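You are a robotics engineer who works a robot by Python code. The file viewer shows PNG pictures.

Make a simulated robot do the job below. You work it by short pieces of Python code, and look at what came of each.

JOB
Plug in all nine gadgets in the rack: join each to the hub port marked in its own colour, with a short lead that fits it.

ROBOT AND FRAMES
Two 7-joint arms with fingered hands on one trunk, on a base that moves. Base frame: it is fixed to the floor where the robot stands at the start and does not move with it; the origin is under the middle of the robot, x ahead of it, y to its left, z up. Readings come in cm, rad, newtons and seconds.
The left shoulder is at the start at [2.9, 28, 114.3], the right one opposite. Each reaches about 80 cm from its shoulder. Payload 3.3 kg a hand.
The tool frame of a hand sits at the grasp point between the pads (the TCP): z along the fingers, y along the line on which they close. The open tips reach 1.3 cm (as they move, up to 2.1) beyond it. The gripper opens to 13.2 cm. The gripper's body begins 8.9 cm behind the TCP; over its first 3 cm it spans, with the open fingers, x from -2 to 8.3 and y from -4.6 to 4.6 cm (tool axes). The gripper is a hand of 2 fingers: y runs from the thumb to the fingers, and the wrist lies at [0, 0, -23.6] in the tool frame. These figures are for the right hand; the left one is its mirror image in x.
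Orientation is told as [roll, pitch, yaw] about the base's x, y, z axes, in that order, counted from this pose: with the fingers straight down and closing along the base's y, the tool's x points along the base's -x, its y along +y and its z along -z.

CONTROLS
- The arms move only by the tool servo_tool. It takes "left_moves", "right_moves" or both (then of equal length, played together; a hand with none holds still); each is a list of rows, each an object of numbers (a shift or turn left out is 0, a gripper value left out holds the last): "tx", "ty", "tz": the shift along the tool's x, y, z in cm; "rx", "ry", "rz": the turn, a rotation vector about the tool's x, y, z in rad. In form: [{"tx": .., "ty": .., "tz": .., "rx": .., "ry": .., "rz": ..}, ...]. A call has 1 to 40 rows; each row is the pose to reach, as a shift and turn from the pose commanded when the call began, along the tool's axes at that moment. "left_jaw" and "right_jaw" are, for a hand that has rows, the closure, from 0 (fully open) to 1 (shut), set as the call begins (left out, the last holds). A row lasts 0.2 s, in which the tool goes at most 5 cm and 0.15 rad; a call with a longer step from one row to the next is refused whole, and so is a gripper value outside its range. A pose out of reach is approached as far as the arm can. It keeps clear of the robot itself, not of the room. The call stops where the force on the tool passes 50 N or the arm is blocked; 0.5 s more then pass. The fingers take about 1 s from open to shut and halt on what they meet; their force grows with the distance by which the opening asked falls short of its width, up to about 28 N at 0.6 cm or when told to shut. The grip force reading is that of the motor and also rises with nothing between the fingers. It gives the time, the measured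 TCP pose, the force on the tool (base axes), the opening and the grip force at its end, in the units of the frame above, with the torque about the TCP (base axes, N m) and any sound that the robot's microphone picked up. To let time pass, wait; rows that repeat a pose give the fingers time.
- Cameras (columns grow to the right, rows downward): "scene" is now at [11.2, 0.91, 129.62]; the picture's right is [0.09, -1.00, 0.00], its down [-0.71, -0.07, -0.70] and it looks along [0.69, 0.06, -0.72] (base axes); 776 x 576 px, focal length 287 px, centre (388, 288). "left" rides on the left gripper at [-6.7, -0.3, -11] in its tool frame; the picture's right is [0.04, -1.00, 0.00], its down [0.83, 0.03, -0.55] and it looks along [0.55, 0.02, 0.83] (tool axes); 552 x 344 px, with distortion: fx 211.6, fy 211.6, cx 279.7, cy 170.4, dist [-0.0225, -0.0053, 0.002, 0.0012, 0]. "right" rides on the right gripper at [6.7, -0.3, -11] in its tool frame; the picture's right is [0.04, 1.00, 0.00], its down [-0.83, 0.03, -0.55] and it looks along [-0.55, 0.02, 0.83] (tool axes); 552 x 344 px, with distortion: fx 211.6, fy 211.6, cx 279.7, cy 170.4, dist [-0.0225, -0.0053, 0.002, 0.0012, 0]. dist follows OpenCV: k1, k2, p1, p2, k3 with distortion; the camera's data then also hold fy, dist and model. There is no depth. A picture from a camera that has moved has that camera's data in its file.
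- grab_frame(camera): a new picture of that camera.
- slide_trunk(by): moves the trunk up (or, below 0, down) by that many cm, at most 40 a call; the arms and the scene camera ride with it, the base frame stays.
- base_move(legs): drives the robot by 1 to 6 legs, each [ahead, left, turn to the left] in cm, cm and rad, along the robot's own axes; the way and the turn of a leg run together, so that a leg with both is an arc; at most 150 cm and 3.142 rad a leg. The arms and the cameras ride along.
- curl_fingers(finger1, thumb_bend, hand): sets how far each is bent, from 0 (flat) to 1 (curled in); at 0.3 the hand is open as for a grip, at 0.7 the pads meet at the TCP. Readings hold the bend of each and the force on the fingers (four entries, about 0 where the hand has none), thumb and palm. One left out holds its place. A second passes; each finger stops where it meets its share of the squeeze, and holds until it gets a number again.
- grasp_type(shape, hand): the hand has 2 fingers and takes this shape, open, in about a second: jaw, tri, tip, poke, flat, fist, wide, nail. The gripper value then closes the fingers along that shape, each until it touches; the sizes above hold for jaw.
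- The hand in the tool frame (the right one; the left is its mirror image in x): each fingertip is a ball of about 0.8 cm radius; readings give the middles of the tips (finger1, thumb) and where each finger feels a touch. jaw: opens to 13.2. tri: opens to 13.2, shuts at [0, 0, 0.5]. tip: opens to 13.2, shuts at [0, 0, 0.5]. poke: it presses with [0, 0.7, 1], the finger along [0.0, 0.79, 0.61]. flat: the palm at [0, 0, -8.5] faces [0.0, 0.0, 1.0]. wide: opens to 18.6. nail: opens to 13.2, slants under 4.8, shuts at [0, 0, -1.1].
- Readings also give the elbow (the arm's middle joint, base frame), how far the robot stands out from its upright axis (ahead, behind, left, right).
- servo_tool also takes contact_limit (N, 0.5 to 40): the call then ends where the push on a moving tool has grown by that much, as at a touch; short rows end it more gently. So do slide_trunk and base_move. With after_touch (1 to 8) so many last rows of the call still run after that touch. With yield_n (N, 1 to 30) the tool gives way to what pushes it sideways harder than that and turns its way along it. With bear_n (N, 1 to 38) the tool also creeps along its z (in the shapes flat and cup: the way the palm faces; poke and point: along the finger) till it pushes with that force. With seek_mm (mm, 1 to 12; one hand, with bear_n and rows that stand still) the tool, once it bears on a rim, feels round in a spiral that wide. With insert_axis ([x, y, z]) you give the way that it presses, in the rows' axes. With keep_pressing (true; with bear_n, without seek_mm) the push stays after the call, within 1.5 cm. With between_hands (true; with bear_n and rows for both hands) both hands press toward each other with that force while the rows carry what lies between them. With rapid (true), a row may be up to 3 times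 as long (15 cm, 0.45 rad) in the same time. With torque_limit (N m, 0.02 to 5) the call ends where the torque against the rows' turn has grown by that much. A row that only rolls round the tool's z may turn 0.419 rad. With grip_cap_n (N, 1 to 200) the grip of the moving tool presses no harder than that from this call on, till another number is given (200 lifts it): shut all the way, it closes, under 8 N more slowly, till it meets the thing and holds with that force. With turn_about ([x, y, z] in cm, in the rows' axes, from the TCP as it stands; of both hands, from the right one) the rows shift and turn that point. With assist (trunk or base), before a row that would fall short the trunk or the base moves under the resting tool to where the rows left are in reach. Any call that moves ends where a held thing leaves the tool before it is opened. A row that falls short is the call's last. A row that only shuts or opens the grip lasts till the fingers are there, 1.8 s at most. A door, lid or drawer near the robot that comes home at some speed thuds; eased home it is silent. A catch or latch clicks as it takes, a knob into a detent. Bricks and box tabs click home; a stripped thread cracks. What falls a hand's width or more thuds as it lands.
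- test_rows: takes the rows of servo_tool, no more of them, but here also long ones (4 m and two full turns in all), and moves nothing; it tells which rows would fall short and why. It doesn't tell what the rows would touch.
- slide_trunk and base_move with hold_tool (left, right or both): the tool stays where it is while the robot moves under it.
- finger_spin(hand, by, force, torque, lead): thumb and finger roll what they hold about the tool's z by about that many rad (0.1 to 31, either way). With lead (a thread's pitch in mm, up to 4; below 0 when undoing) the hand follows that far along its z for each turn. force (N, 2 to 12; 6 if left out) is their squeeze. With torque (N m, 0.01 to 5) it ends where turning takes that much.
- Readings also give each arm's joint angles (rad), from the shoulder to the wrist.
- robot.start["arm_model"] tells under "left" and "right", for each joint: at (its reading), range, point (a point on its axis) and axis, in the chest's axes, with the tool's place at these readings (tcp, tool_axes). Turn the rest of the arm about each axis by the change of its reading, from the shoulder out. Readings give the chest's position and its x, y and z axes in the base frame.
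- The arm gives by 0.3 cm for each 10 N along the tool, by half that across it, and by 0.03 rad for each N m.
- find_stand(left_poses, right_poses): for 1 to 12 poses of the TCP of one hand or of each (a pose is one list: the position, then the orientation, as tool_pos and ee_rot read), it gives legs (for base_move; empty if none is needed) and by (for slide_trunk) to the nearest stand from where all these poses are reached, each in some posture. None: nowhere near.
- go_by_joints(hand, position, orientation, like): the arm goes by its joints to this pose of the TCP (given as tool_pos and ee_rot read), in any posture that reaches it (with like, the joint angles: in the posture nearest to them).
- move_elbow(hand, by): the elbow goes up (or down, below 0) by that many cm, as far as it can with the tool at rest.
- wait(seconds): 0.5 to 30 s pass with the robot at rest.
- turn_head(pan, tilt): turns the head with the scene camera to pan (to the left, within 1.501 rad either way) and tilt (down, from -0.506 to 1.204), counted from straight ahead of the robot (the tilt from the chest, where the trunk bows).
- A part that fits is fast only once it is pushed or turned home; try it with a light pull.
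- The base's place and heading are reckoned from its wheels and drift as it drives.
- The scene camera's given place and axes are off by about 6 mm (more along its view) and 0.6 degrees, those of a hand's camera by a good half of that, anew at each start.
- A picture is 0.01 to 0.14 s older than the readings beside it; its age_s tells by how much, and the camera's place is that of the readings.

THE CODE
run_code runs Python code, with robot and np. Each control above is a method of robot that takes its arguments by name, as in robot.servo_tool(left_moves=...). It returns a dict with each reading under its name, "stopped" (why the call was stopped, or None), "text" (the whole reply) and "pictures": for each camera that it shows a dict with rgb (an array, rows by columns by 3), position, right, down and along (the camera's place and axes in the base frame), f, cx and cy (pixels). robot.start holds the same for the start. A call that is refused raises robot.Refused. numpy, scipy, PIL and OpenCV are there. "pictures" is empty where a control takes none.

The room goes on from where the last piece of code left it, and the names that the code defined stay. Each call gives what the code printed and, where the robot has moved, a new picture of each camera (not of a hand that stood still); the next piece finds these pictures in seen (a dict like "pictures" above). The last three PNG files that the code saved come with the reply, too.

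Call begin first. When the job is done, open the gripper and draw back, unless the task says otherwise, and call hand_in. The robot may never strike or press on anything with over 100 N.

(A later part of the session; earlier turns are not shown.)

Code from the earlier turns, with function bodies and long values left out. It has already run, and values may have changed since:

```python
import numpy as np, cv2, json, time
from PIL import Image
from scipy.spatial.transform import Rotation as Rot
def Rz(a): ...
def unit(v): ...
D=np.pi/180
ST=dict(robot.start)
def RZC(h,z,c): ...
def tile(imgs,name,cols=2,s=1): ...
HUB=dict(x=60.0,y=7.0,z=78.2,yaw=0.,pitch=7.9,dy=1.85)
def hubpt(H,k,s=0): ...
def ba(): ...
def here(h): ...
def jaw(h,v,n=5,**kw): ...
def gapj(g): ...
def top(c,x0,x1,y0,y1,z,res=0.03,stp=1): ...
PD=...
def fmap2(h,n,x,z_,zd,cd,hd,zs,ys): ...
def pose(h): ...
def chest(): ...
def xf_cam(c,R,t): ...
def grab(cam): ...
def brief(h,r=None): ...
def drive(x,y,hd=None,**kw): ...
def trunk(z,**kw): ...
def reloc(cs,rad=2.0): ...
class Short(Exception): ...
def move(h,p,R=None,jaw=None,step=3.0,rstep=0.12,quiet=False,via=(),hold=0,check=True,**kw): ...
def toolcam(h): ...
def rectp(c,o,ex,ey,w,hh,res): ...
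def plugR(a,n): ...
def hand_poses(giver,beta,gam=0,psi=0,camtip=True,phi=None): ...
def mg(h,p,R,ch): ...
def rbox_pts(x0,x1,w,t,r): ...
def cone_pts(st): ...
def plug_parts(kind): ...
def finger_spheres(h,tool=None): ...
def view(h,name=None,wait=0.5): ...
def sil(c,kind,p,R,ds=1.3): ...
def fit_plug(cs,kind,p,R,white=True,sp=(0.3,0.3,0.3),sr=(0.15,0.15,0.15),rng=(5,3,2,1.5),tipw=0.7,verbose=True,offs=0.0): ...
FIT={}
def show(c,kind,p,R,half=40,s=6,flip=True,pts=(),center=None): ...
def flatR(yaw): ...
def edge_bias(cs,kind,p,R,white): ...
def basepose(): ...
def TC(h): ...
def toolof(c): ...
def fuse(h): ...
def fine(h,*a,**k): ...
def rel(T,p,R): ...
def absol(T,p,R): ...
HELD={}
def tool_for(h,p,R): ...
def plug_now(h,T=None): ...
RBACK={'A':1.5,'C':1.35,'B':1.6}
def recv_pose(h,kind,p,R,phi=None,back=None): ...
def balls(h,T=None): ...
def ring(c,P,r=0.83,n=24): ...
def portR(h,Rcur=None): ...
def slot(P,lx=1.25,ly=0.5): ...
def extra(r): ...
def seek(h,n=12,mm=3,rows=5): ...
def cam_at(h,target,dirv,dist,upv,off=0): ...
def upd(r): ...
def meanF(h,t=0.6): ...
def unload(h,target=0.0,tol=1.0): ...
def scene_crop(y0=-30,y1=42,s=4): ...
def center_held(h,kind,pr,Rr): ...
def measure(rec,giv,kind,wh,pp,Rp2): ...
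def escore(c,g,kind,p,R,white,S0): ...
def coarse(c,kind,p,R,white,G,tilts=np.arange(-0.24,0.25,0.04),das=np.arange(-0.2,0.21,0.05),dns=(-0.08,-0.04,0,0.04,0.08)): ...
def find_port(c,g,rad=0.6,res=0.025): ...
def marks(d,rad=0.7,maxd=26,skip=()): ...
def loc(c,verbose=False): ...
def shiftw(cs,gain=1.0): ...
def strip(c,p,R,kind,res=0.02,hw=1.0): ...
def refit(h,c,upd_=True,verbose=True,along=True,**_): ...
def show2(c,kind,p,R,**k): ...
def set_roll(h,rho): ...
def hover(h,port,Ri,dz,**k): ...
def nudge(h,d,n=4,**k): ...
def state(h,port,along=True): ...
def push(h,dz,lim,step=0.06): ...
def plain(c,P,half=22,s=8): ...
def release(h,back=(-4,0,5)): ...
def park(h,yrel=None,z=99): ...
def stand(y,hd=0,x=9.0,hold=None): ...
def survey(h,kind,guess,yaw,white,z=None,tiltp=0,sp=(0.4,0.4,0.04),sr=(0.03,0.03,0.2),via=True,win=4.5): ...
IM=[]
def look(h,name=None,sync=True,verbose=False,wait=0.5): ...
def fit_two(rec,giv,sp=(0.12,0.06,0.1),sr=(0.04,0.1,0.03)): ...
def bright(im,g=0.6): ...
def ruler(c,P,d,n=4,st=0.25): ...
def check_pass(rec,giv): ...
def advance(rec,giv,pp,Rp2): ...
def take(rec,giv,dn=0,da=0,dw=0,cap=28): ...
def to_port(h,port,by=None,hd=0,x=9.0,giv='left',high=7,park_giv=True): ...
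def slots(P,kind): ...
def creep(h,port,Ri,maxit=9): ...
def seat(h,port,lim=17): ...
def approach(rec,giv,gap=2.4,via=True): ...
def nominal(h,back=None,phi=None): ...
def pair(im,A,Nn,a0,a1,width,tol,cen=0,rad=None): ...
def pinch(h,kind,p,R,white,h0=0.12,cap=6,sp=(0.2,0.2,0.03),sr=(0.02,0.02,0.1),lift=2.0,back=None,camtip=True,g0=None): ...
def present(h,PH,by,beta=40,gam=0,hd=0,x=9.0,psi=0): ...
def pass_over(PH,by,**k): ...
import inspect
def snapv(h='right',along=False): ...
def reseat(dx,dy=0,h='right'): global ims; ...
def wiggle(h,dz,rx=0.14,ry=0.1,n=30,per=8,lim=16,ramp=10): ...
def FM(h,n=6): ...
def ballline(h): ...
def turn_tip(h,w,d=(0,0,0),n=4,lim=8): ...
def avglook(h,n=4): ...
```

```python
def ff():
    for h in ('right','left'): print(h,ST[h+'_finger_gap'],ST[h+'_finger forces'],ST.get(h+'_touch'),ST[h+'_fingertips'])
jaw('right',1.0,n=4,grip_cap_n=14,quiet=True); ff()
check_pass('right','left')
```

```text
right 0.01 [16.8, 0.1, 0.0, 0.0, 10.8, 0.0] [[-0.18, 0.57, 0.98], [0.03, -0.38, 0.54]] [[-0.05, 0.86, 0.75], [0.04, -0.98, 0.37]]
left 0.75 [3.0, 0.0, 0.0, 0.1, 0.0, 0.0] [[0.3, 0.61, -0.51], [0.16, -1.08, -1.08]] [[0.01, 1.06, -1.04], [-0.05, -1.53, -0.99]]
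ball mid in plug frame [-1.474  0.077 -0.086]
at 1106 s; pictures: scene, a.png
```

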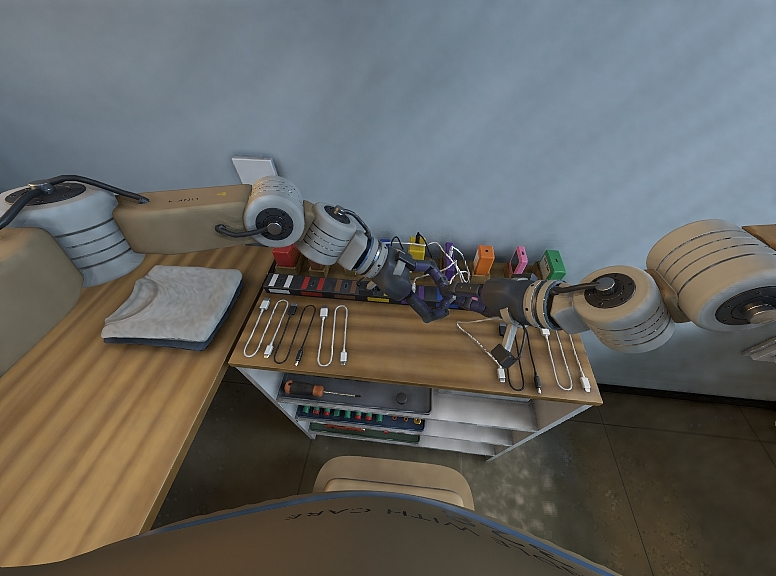

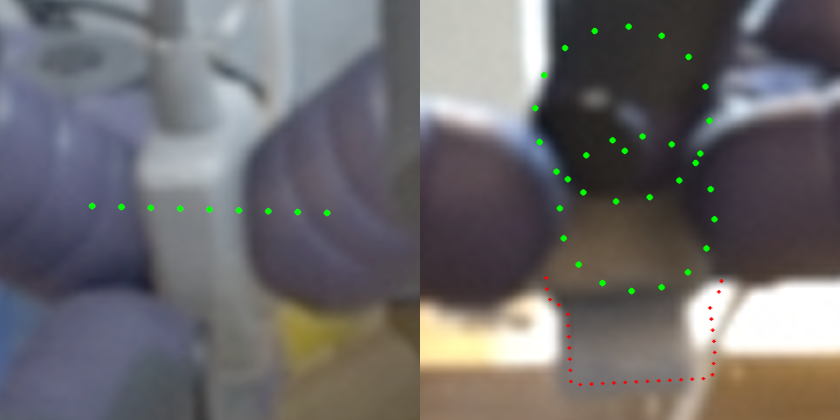

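```python
def take(rec,giv,dn=0,da=0,dw=0,cap=28,closed=False):
    kind,_,_,wh=HELD[giv]; pp,Rp2=plug_now(giv); T=here(rec)
    okg=lambda:min(ST[rec+'_finger forces'][0],ST[rec+'_finger forces'][4])>=3
    if not closed:
        if dn or da or dw: nudge(rec,dn*T[1][:,1]+da*Rp2[:,0]+dw*Rp2[:,1]*np.sign(Rp2[0,1]))
        jaw(rec,1.0,n=6,grip_cap_n=8,quiet=True); print('closed',ST[rec+'_finger forces'],ST.get(rec+'_touch'))
        if not okg(): jaw(rec,1.0,n=4,grip_cap_n=14,quiet=True); print('closed2',ST[rec+'_finger forces'],ST.get(rec+'_touch'))
    if not okg(): check_pass(rec,giv); raise Exception('no grip')
    jaw(giv,gapj(3.2),n=5,quiet=True)
    jaw(rec,1.0,n=4,grip_cap_n=cap,quiet=True); print('firm',ST[rec+'_finger_gap'],ST[rec+'_finger forces'],ST.get(rec+'_touch'))
    TL=here(giv); move(giv,TL[0]-1.2*TL[1][:,2]+3.0*Rp2[:,0],None,step=1,contact_limit=3,quiet=True)
    HELD.pop(giv)
    c=look(rec); cl=look(giv); T=c['T']
    Rr_=T[1].T@Rp2; a=unit(Rr_[:,0]*[1,0,1]); Rn=plugR(a,(0,np.sign(Rr_[1,2]),0))
    HELD[rec]=(kind,np.array([0,0,0.5])+RBACK[kind]*a,Rn,wh)
    p3,R3=refit(rec,c,verbose=False)
    p4,R4=fit_plug([cl],kind,p3,R3,wh,sp=(0.12,0.15,0.05),sr=(0.01,0.01,0.08),rng=(4,3,2,1.5),verbose=False)
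    yaw=Rot.from_matrix(R3.T@R4).as_rotvec()[2]; G=T[0]+0.5*T[1][:,2]
    R5=R3@Rz(yaw); p5=G+R5@R3.T@(p3-G); HELD[rec]=(kind,*rel(T,p5,R5),wh); print('lean change %.3f'%yaw,'shift seen',R3.T@(p4-p5))
    p3,R3=refit(rec,c)
    IM[:]=[bright(show2(c,kind,p3,R3,s=6,half=32),0.75),show(cl,kind,p4,R4,s=6,half=32)]; tile(IM,'a.png',2,s=1.6)
take('right','left',closed=True); ff()
```

```text
firm 0.0 [26.8, 0.1, 0.1, 0.1, 26.8, 0.0] [[-0.06, 0.22, 0.52], [-0.04, -0.49, 0.53]]
lean change -0.048 shift seen [ 0.209 -0.045 -0.027]
refit front 32 w0.87 relief 32 w0.40 a [ 0.051  0.564 -0.824] ball [-1.329  0.    -0.028]
right 0.0 [26.9, 0.0, 0.1, 0.0, 26.8, 0.1] [[0.01, 0.32, 0.63], [-0.02, -0.44, 0.56]] [[-0.07, 0.67, 0.64], [0.04, -0.98, 0.37]]
left 3.15 [0.1, 0.1, 0.0, 0.0, 0.0, 0.1] None [[0.04, 2.41, -1.0], [-0.01, -2.53, -1.04]]
at 1113 s; pictures: scene, left, a.png
```

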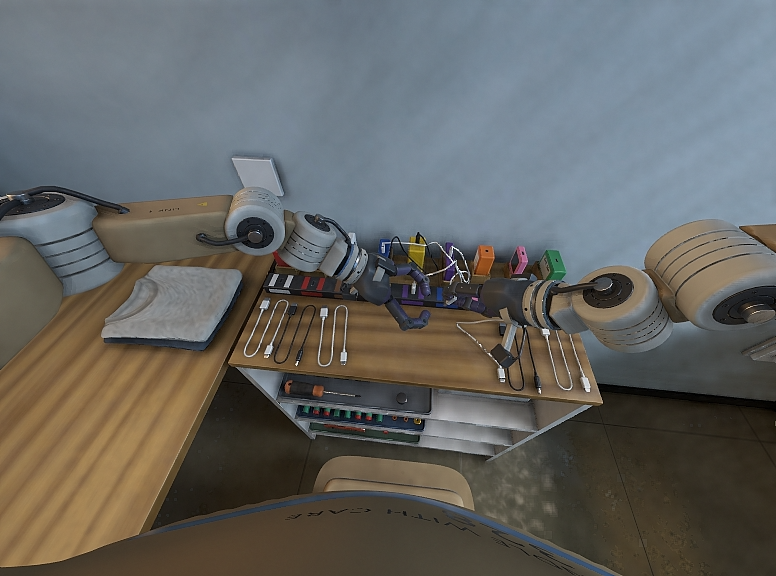

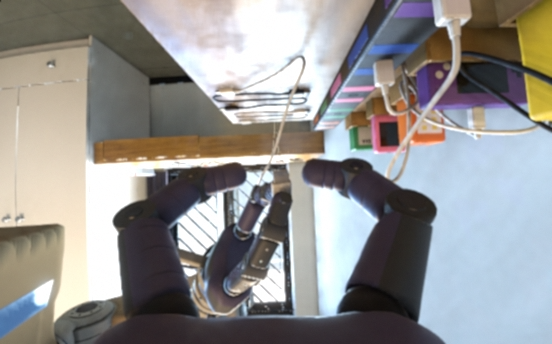

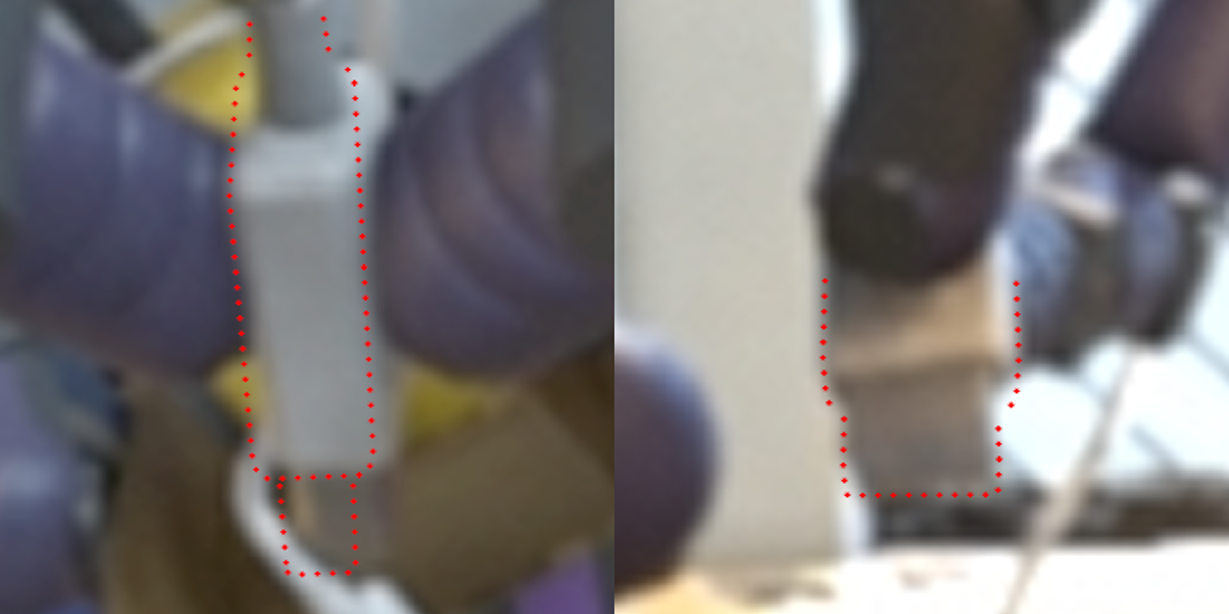

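```python
set_roll('right',0.14)
port=hubpt(HUB,6)
Ri=to_port('right',port)
c=avglook('right'); p3,R3=refit('right',c)
tile([bright(plain(c,port+[0,0,2.2],36,10),0.7),bright(show2(c,'A',p3,R3,s=10,half=36,center=port+[0,0,2.2],pts=slots(port,'A')),0.7)],'a.png',2)
```

```text
refit front 84 w0.93 relief 30 w0.48 a [ 0.003 -0.036 -0.999] ball [-1.351  0.     0.048]
tip-port [-0.095 -0.305  1.223] nm 4
refit front 90 w0.93 relief 31 w0.48 a [ 0.002 -0.032 -0.999] ball [-1.352  0.     0.05 ]
at 1129 s; pictures: scene, right, left, a.png
```

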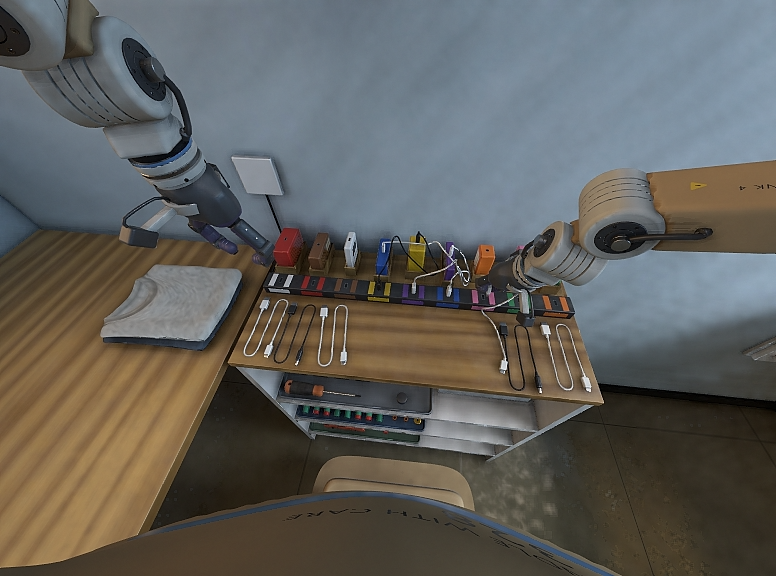

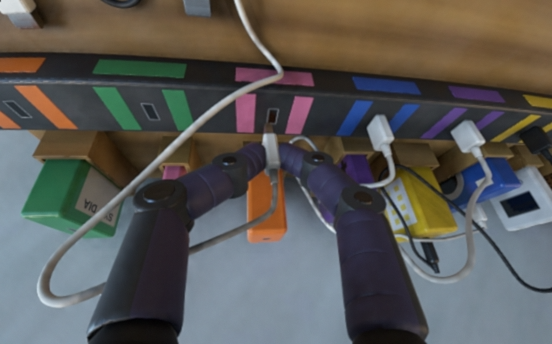

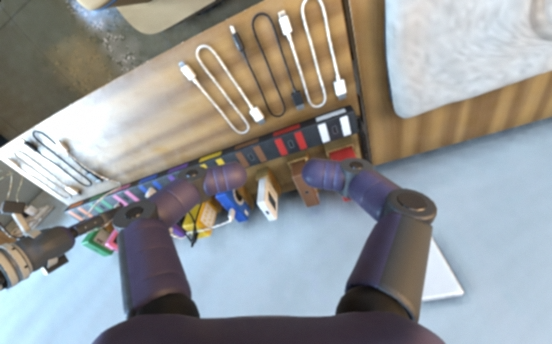

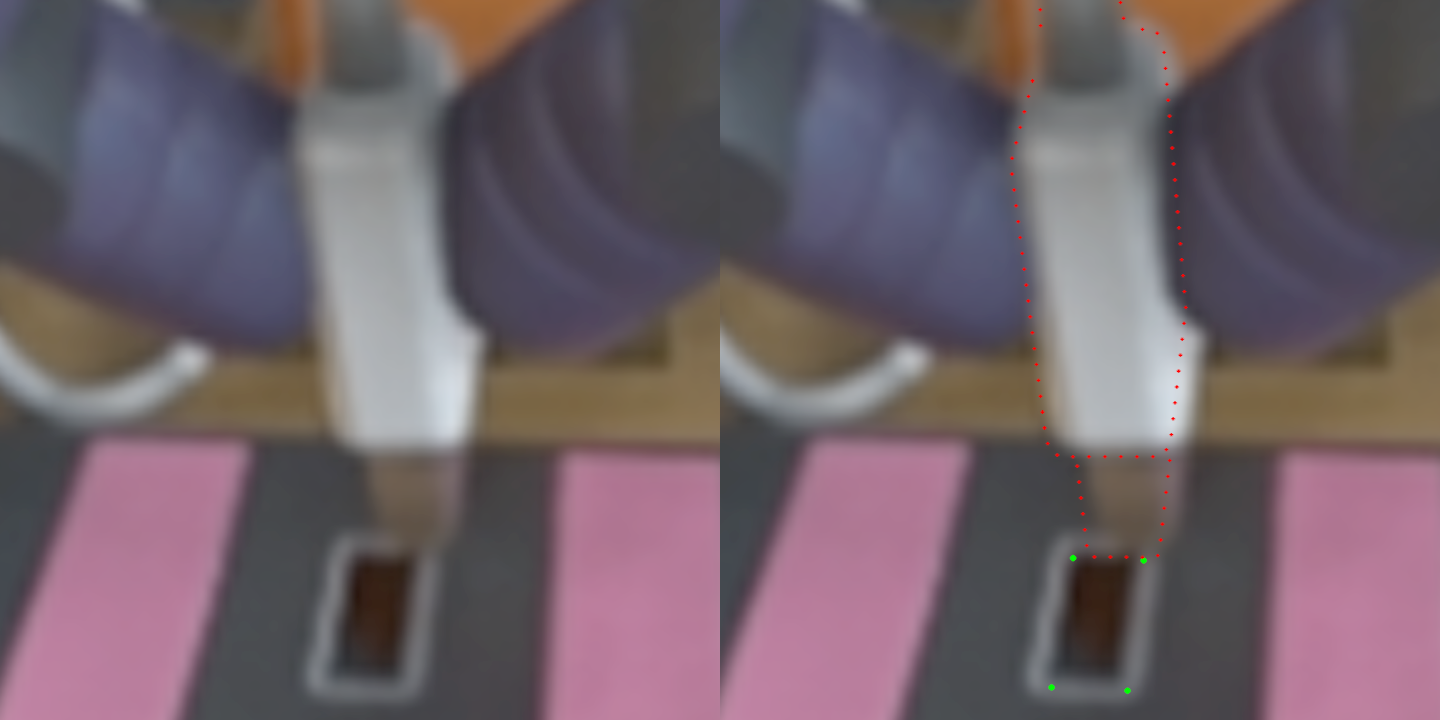

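```python
src=inspect.getsource(refit).replace("y=np.array([f[1],r_[1],nG,0])","y=np.array([f[1]+(0 if kind=='B' else 0.45*d['W']/1.55*v[2]/abs(v[1])),r_[1],nG,0])")
exec(src)
p3,R3=refit('right',c); Ri=portR('right')
creep('right',port,Ri)
```

```text
refit front 88 w0.93 relief 31 w0.48 a [ 0.002 -0.065 -0.998] ball [-1.339  0.     0.088]
tip-port [0.038 0.129 0.611] tilt -0.007 F [0.15, 0.05, -0.19] nm 2
tip-port [0.084 0.039 0.449] tilt -0.023 F [-0.21, 0.11, -0.17] nm 2
tip-port [0.095 0.05  0.311] tilt -0.025 F [-0.16, -0.11, 0.24] nm 2
tip-port [ 0.085 -0.024  0.198] tilt 0.004 F [0.09, -0.24, 0.0] nm 2
tip-port [0.174 0.068 0.105] tilt 0.003 F [-0.08, -0.22, -0.11] nm 1
tip-port [ 0.084  0.018 -0.01 ] tilt 0.009 F [-0.23, 0.26, 0.46] nm 1
tip-port [-0.049  0.044 -0.047] tilt 0.026 F [0.86, 1.55, 0.96] nm 1
tip-port [-0.001  0.048 -0.079] tilt 0.018 F [0.54, 0.95, 3.31] nm 1
at 1143 s; pictures: scene, right, a.png
```

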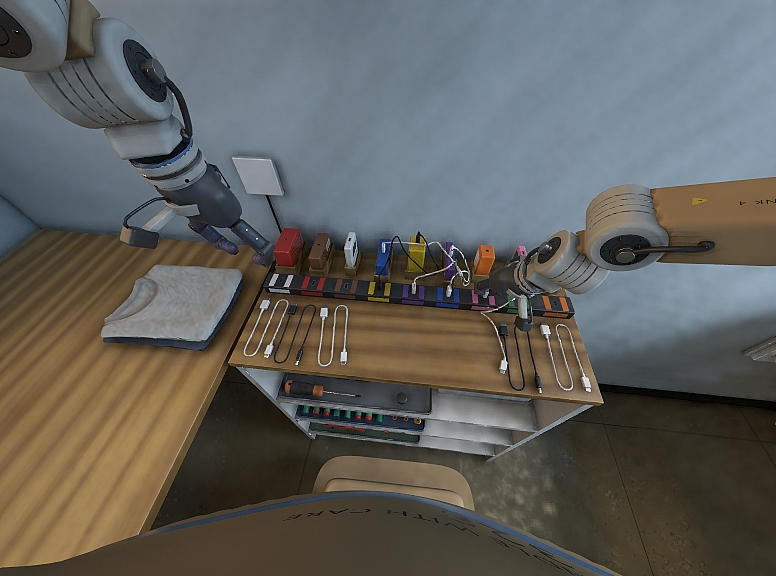

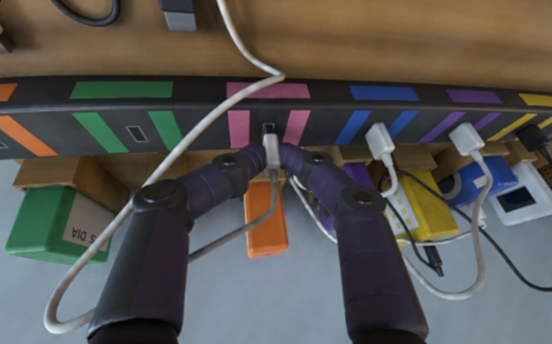

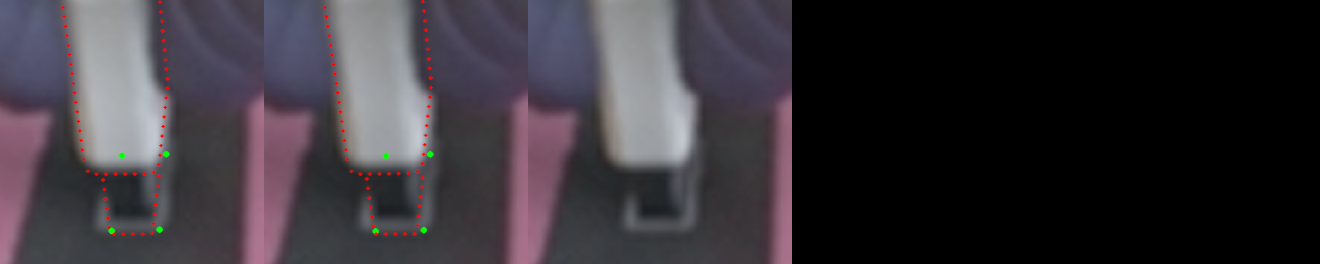

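```python
def seat2(h,port,fmax=18,maxit=7):
    kind=HELD[h][0]; L=PD[kind]['l']; ims=[]; snap=False; z0=pose(h)[0][2]; zp=z0; stall=0
    for it in range(maxit):
        F,M,_=FM(h,3 if it and not snap else 1); z=pose(h)[0][2]
        print('  step',it,'F',F,'M',M,'sunk %.2f'%(z0-z),'SNAP' if snap else '')
        if snap and F[2]>13: break
        if it and F[2]>12 and zp-z<0.06: stall+=1
        if stall>=3 or z0-z>L+0.75: break
        zp=z
        if it and not snap and abs(M[2])>0.028 and kind!='B': turn_tip(h,(0,0,np.clip(M[2]*1.0,-0.05,0.05)),lim=10)
        tgt=min(9+4.5*it,fmax) if not snap else 15.5
        dz=max((tgt-F[2])/21,0)+(0.05 if not snap else 0)
        lat=np.clip(F[:2]*0.04,-0.1,0.1)
        r=nudge(h,np.array([lat[0],lat[1],-dz]),n=max(4,int(dz/0.06)),contact_limit=max(tgt-F[2],0)+6); snap|='snap' in r['text']
    c=look(h); IM[:]=[bright(plain(c,port+[0,0,0.8],24,10),0.7)]; tile(IM,'a.png',2); print('SNAP' if snap else 'NO SNAP')
    return snap
ok=seat2('right',port)
```

```text
step 0 F [0.61 0.96 3.4 ] M [ 0.02 -0.02  0.02] sunk 0.00 
  step 1 F [0.04  0.067 5.81 ] M [ 0.003 -0.02   0.   ] sunk 0.13 
  step 2 F [ 0.38  -0.917 11.63 ] M [-0.02  -0.047  0.013] sunk 0.39 
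  step 3 F [0.46 0.4  9.38] M [-0.03 -0.02  0.01] sunk 0.63 SNAP
  step 4 F [ 0.05 -0.82 13.26] M [-0.02 -0.02 -0.04] sunk 0.77 SNAP
SNAP
at 1153 s; pictures: scene, right, a.png
```

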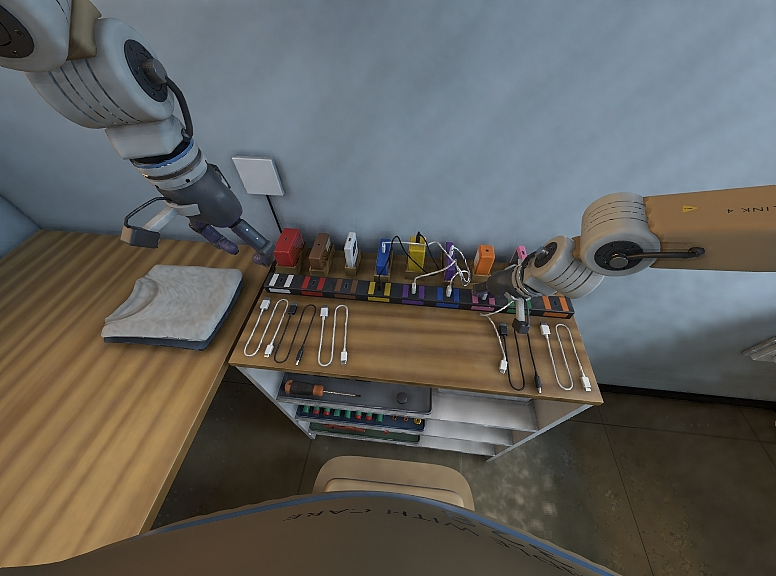

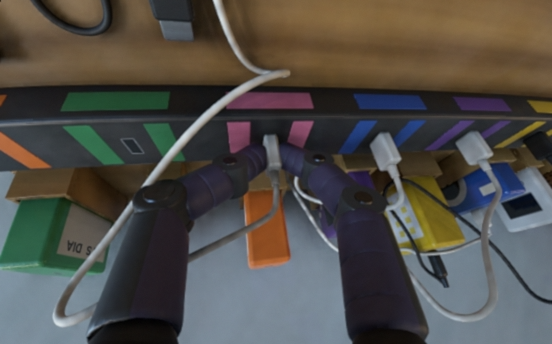

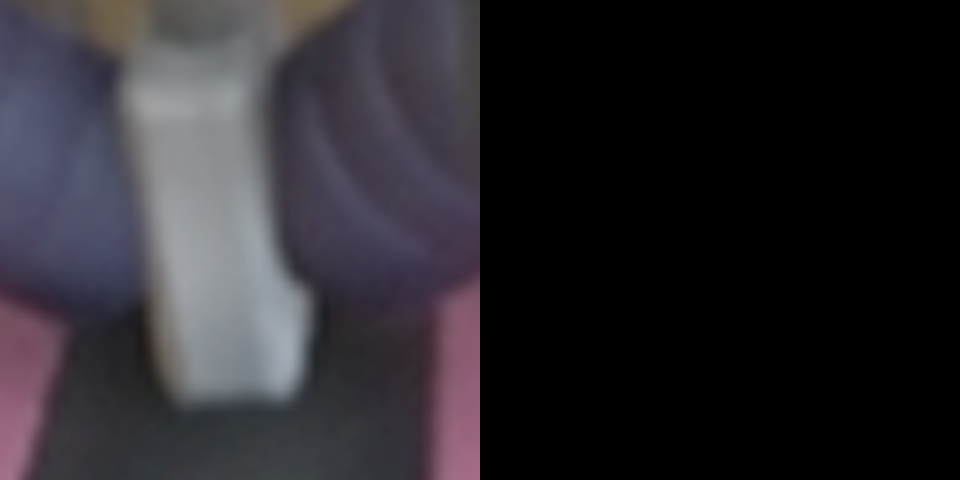

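```python
release('right',back=(-1.5,0,8)); park('right'); stand(-21)
Image.fromarray(scene_crop(-30,20,5)).save('b.png')
c=grab('scene'); tile([top(c,38,62,-30,0,76.4,0.04)],'a.png',1)
```

```text
right pos [55.6  -9.61 90.23] rot [ 0.174 -0.48   0.011] F [-0.3, 1.1, -0.1] gap 2.33 grip 0.0 q [ 1.95  0.56 -1.97  2.04 -1.   -0.29  1.37] | stop: None
base [  9.162 -20.691  -0.005] None
at 1171 s; pictures: scene, right, left, b.png, a.png
```

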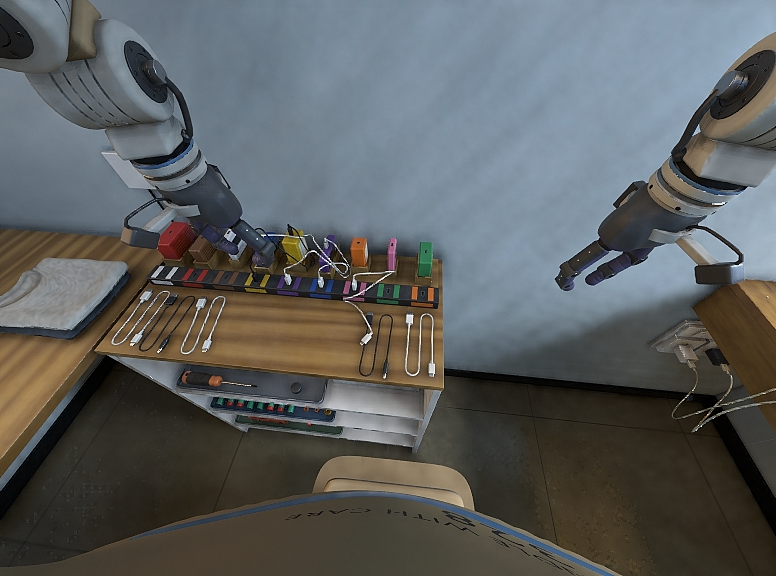

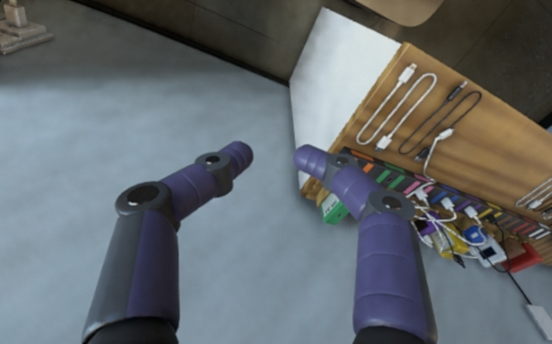

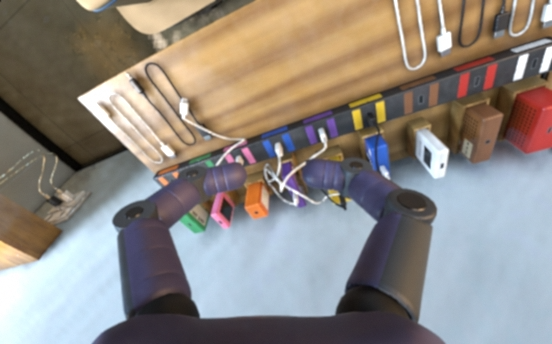

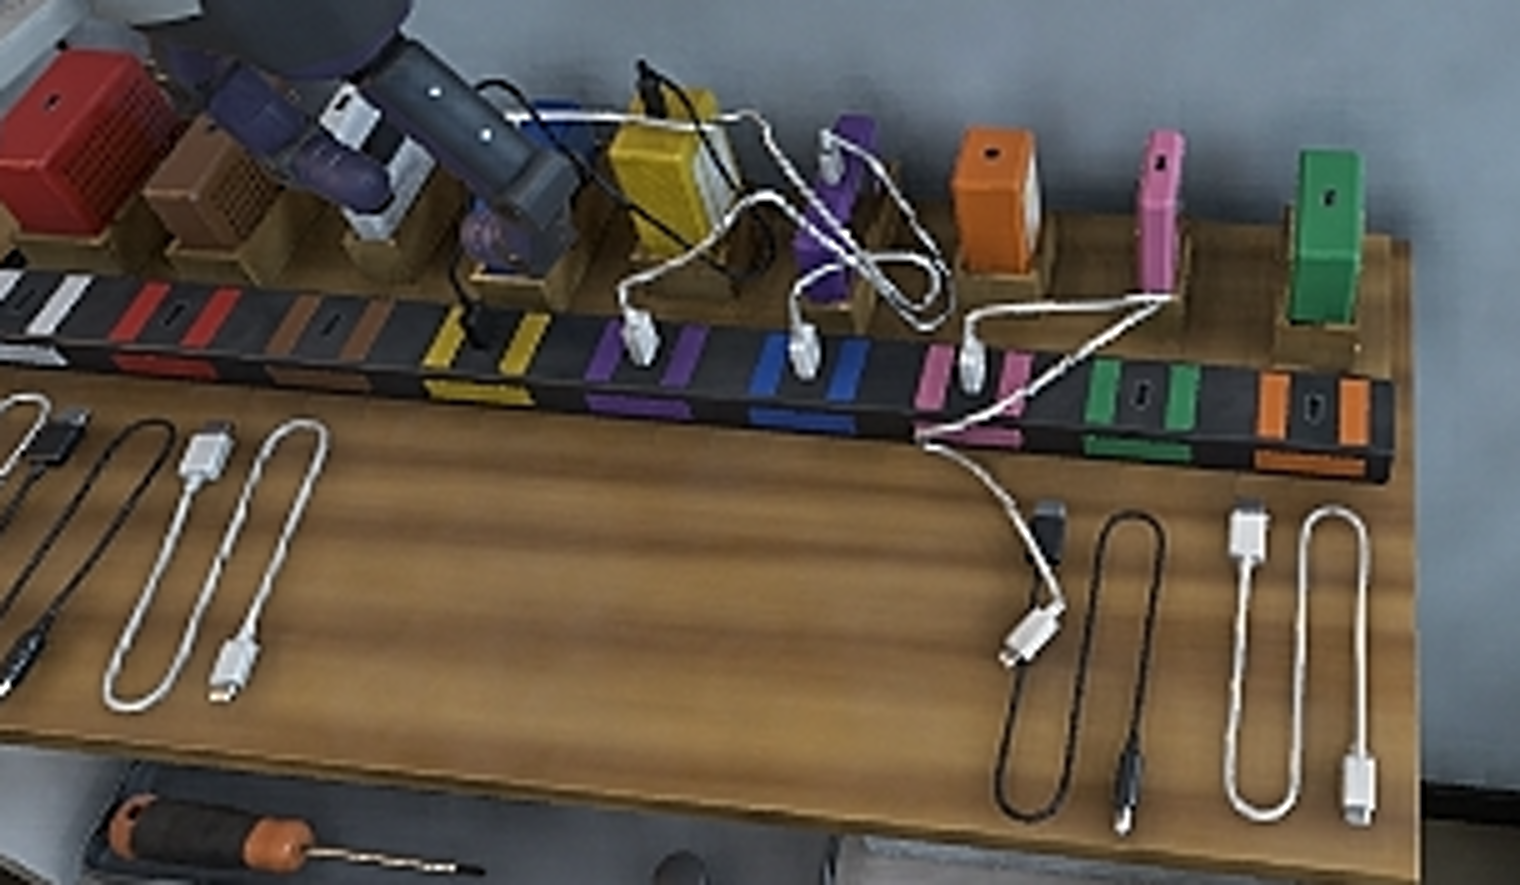

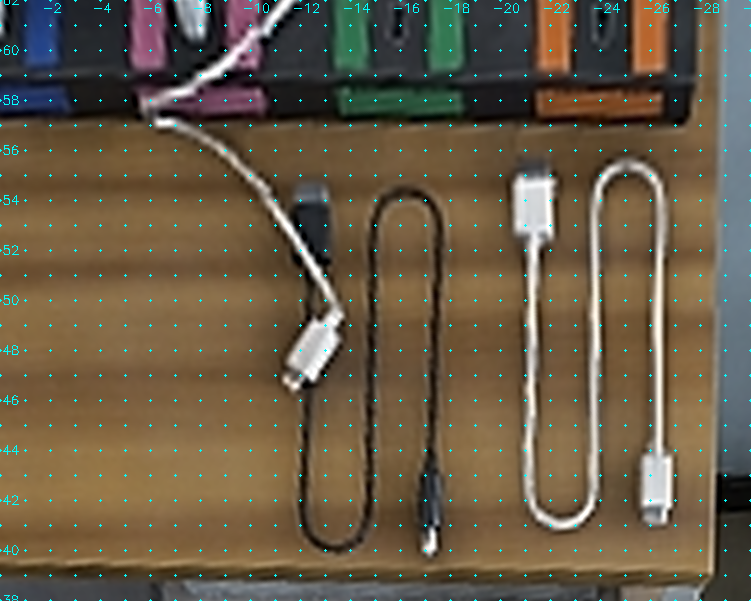

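```python
pp,Rp=survey('left','C',(47.3,-12.55),150,True,z=76.55,sp=(0.6,0.6,0.15),sr=(0.15,0.15,0.3))
c1=look('left')
```

```text
drift [0. 0. 0.] 0
left pos [ 47.44 -13.    79.66] rot [-0.001  0.     2.616] F [-0.1, 0.6, -0.8] gap 1.73 grip 0.1 q [ 1.78 -0.02 -2.09  1.54 -1.05  0.19  1.04] | stop: None
fit C p [ 47.221 -12.459  76.779] a [-0.731  0.609 -0.308] n [-0.168  0.277  0.946] d [ 0.113 -0.039  0.229  0.131  0.303 -0.185] pts [76] rms 0.3 offs
at 1181 s; pictures: scene, left, a.png
```

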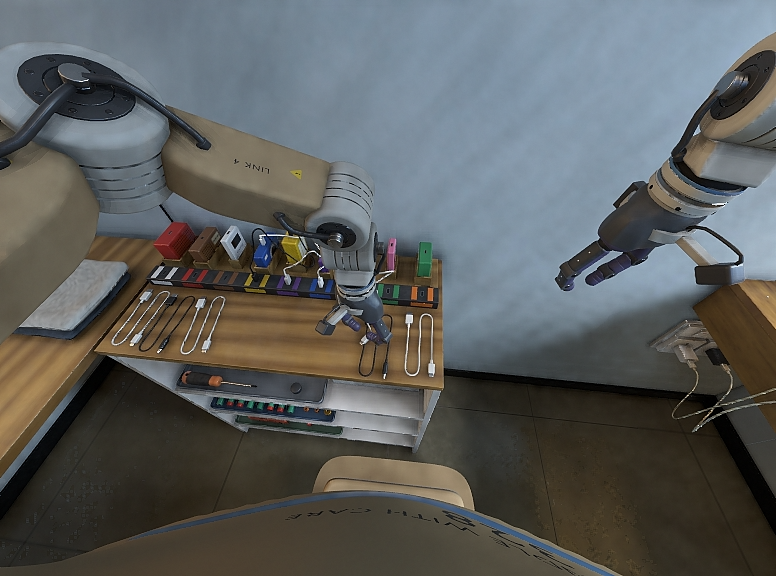

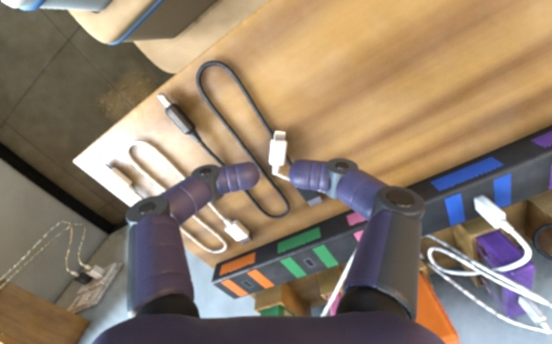

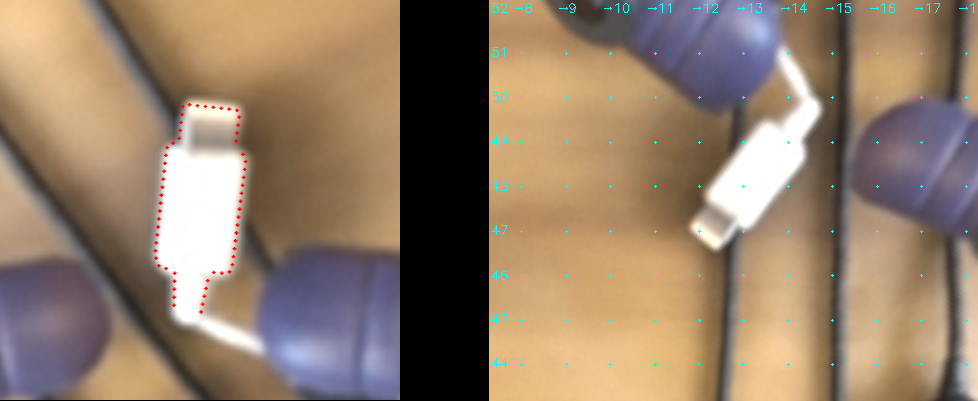

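```python
T0=here('left'); cs=[c1]
for dyaw in (-55,50):
    Rg=Rz(dyaw*D)@T0[1]
    try:
        move('left',(T0[0][0],T0[0][1],80.5),Rg,step=2,contact_limit=3,quiet=True); cs.append(look('left'))
    except Short as e: print('short',dyaw)
p2,R2=fit_plug(cs,'C',pp,Rp,True,sp=(0.3,0.3,0.4),sr=(0.3,0.3,0.3),rng=(6,4,2,1.5),offs=0.08)
tile([show(c,'C',p2+FIT['offs'][i],R2,s=6,flip=False,half=35) for i,c in enumerate(cs)],'a.png',3)
print([c['nm'] for c in cs])
```

```text
fit C p [ 47.164 -12.437  77.094] a [-0.785  0.612 -0.093] n [0.054 0.218 0.974] d [-0.042  0.053  0.314  0.095 -0.212  0.065] pts [65, 72, 70] rms 0.39 offs [ 0.024 -0.018  0.009  0.034 -0.181  0.062]
[4, 1, 2]
at 1189 s; pictures: scene, left, a.png
```

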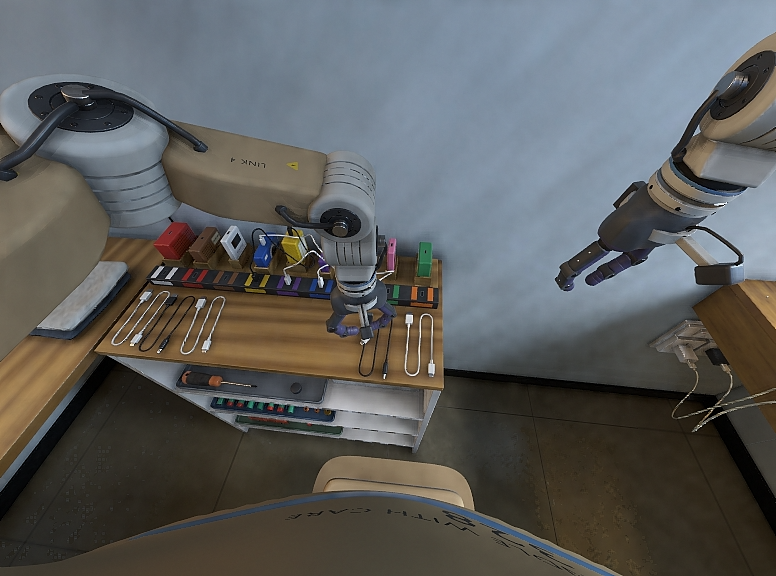

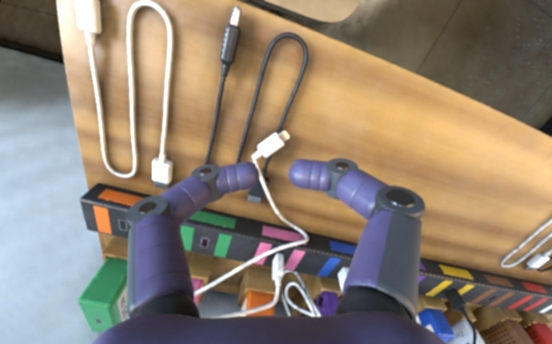

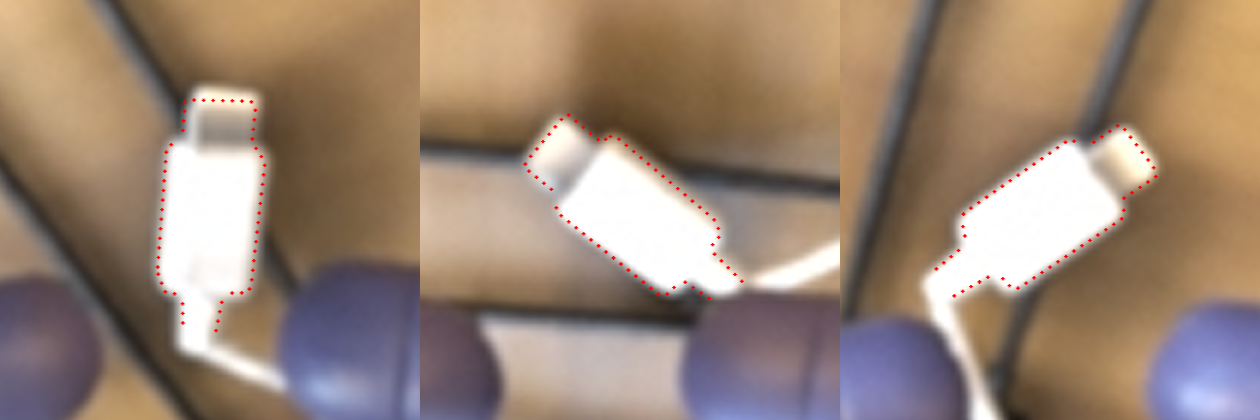

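```python
p3=p2.copy(); p3[2]=76.98
G=p3-0.45*R2[:,0]; Rg=RZC('left',(0,0,-1),R2[:,0]*[1,1,0])
move('left',(G[0],G[1],79.5),Rg,step=2,contact_limit=3,quiet=True)
c=look('left'); p3,R3=fit_plug([c],'C',p3,R2,True,sp=(0.3,0.3,0.08),sr=(0.05,0.08,0.1),rng=(6,4,2,1.5))
pinch('left','C',p3,R3,True,h0=0.62,sp=(0.2,0.2,0.06),sr=(0.04,0.05,0.1))
```

```text
fit C p [ 47.207 -12.381  76.984] a [-0.747  0.636 -0.191] n [-0.022  0.263  0.965] d [ 0.    -0.068  0.018 -0.014  0.088 -0.062] pts [74] rms 0.26 offs 
before closing [-0.304 -0.066 -0.667] tcp z 76.29
held [-0.291 -0.169 -0.671] [-0.963  0.038  0.266] gap 0.64 [4.4, 0.0, 0.0, 0.1, 4.7, 0.0] [[0.27, 0.47, -0.36], [0.37, -0.82, -0.4]]
at 1200 s; pictures: scene, left, a.png
```

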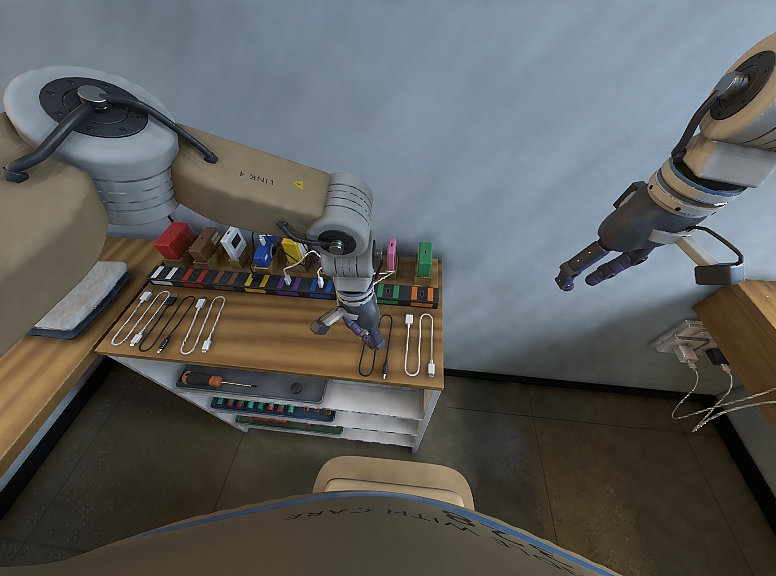

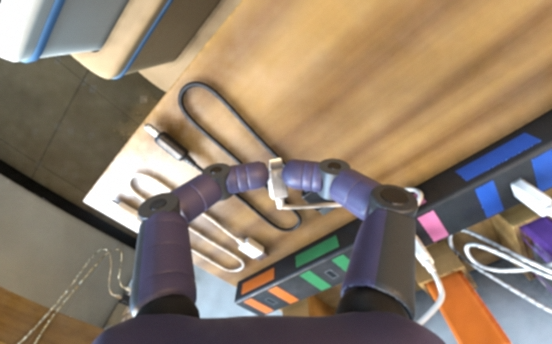

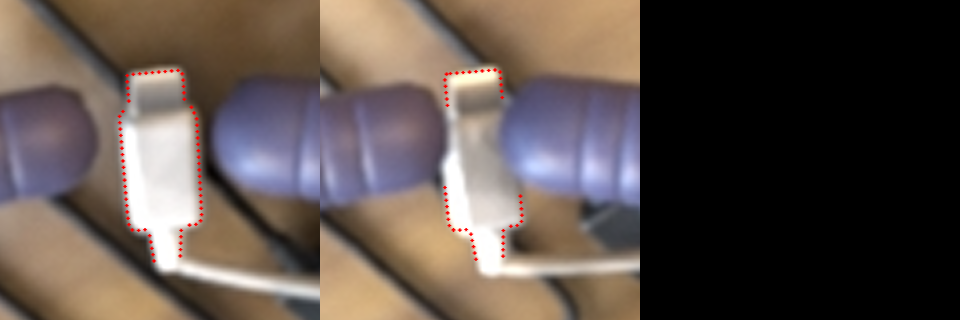

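```python
c=look('left'); p,R=fit_plug([c],'C',*plug_now('left',c['T']),True,sp=(0.15,0.05,0.08),sr=(0.15,0.08,0.03),rng=(3,2,1.5))
HELD['left']=('C',*rel(c['T'],p,R),True); print(HELD['left'])
try:
    pass_over((49.5,-10,90.5),-3.5,beta=18,gam=-35)
except Short as e: print('Short',e)
```

```text
fit C p [ 47.321 -12.335  79.046] a [-0.752  0.577 -0.319] n [-0.198  0.264  0.944] d [ 0.005 -0.008  0.02   0.059  0.059 -0.001] pts [55] rms 0.34 offs 
('C', array([-0.301, -0.177, -0.688]), array([[-0.946,  0.015, -0.324],
       [ 0.039,  0.997, -0.069],
       [ 0.322, -0.078, -0.944]]), True)
base [  9.152 -17.591  -0.006] stopped in leg 1: the held thing left the tool; the commanded pose is now the measured one
left pos [ 49.57 -11.12  90.45] rot [0.689 0.702 2.328] F [-0.3, -0.1, 0.6] gap 0.01 grip 6.0 q [ 1.61  0.68 -1.87  1.66 -0.49  0.56  0.13] | stop: stopped in leg 1: the held thing left the tool; the commanded pose is now the measured one
ball mid in plug frame [-1.37   0.215 -0.083]
at 1224 s; pictures: scene, right, left, a.png
```

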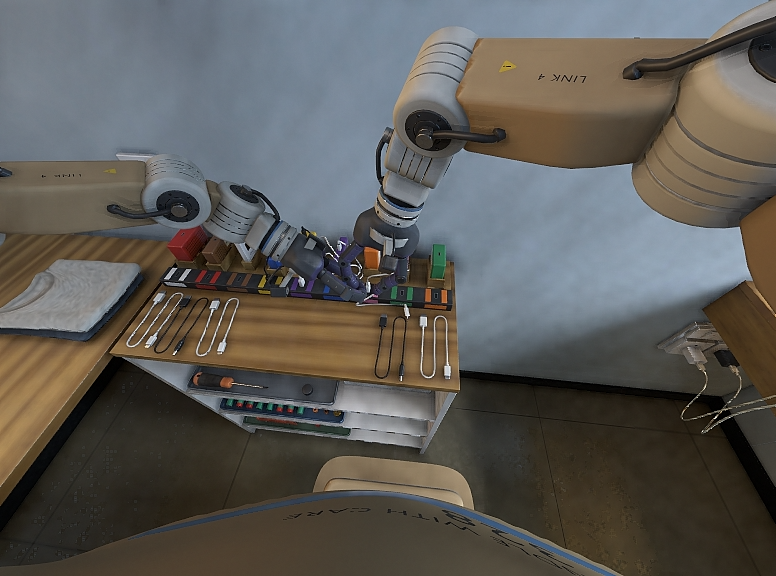

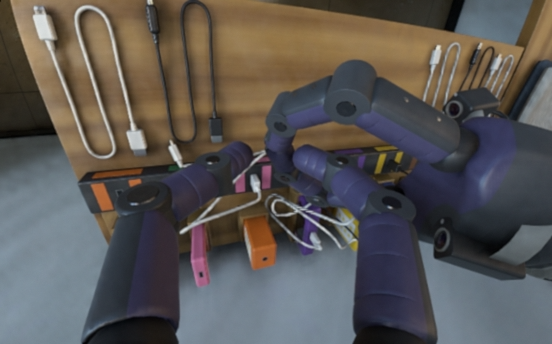

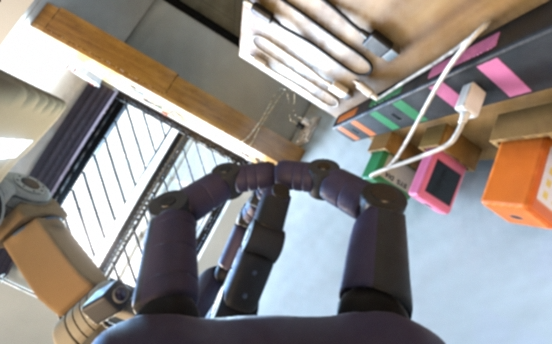

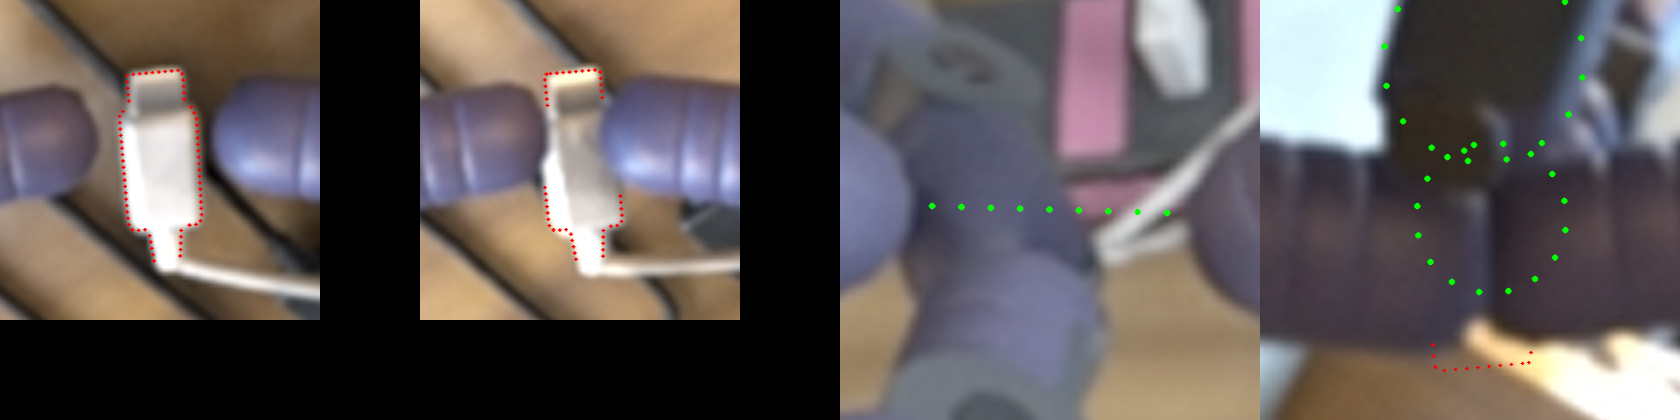

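```python
HELD.pop('left',None)
T=here('right'); move('right',T[0]-5*T[1][:,2]+[0,-3,2],None,step=1.5,contact_limit=3,quiet=True); park('right')
T=here('left'); move('left',T[0]+[-3,7,5],None,step=2.5,quiet=True,contact_limit=3); park('left')
Image.fromarray(scene_crop(-30,10,6)).save('b.png')
c=grab('scene'); tile([top(c,42,66,-30,0,76.4,0.04)],'a.png',1)
```

```text
at 1248 s; pictures: scene, right, left, b.png, a.png
```

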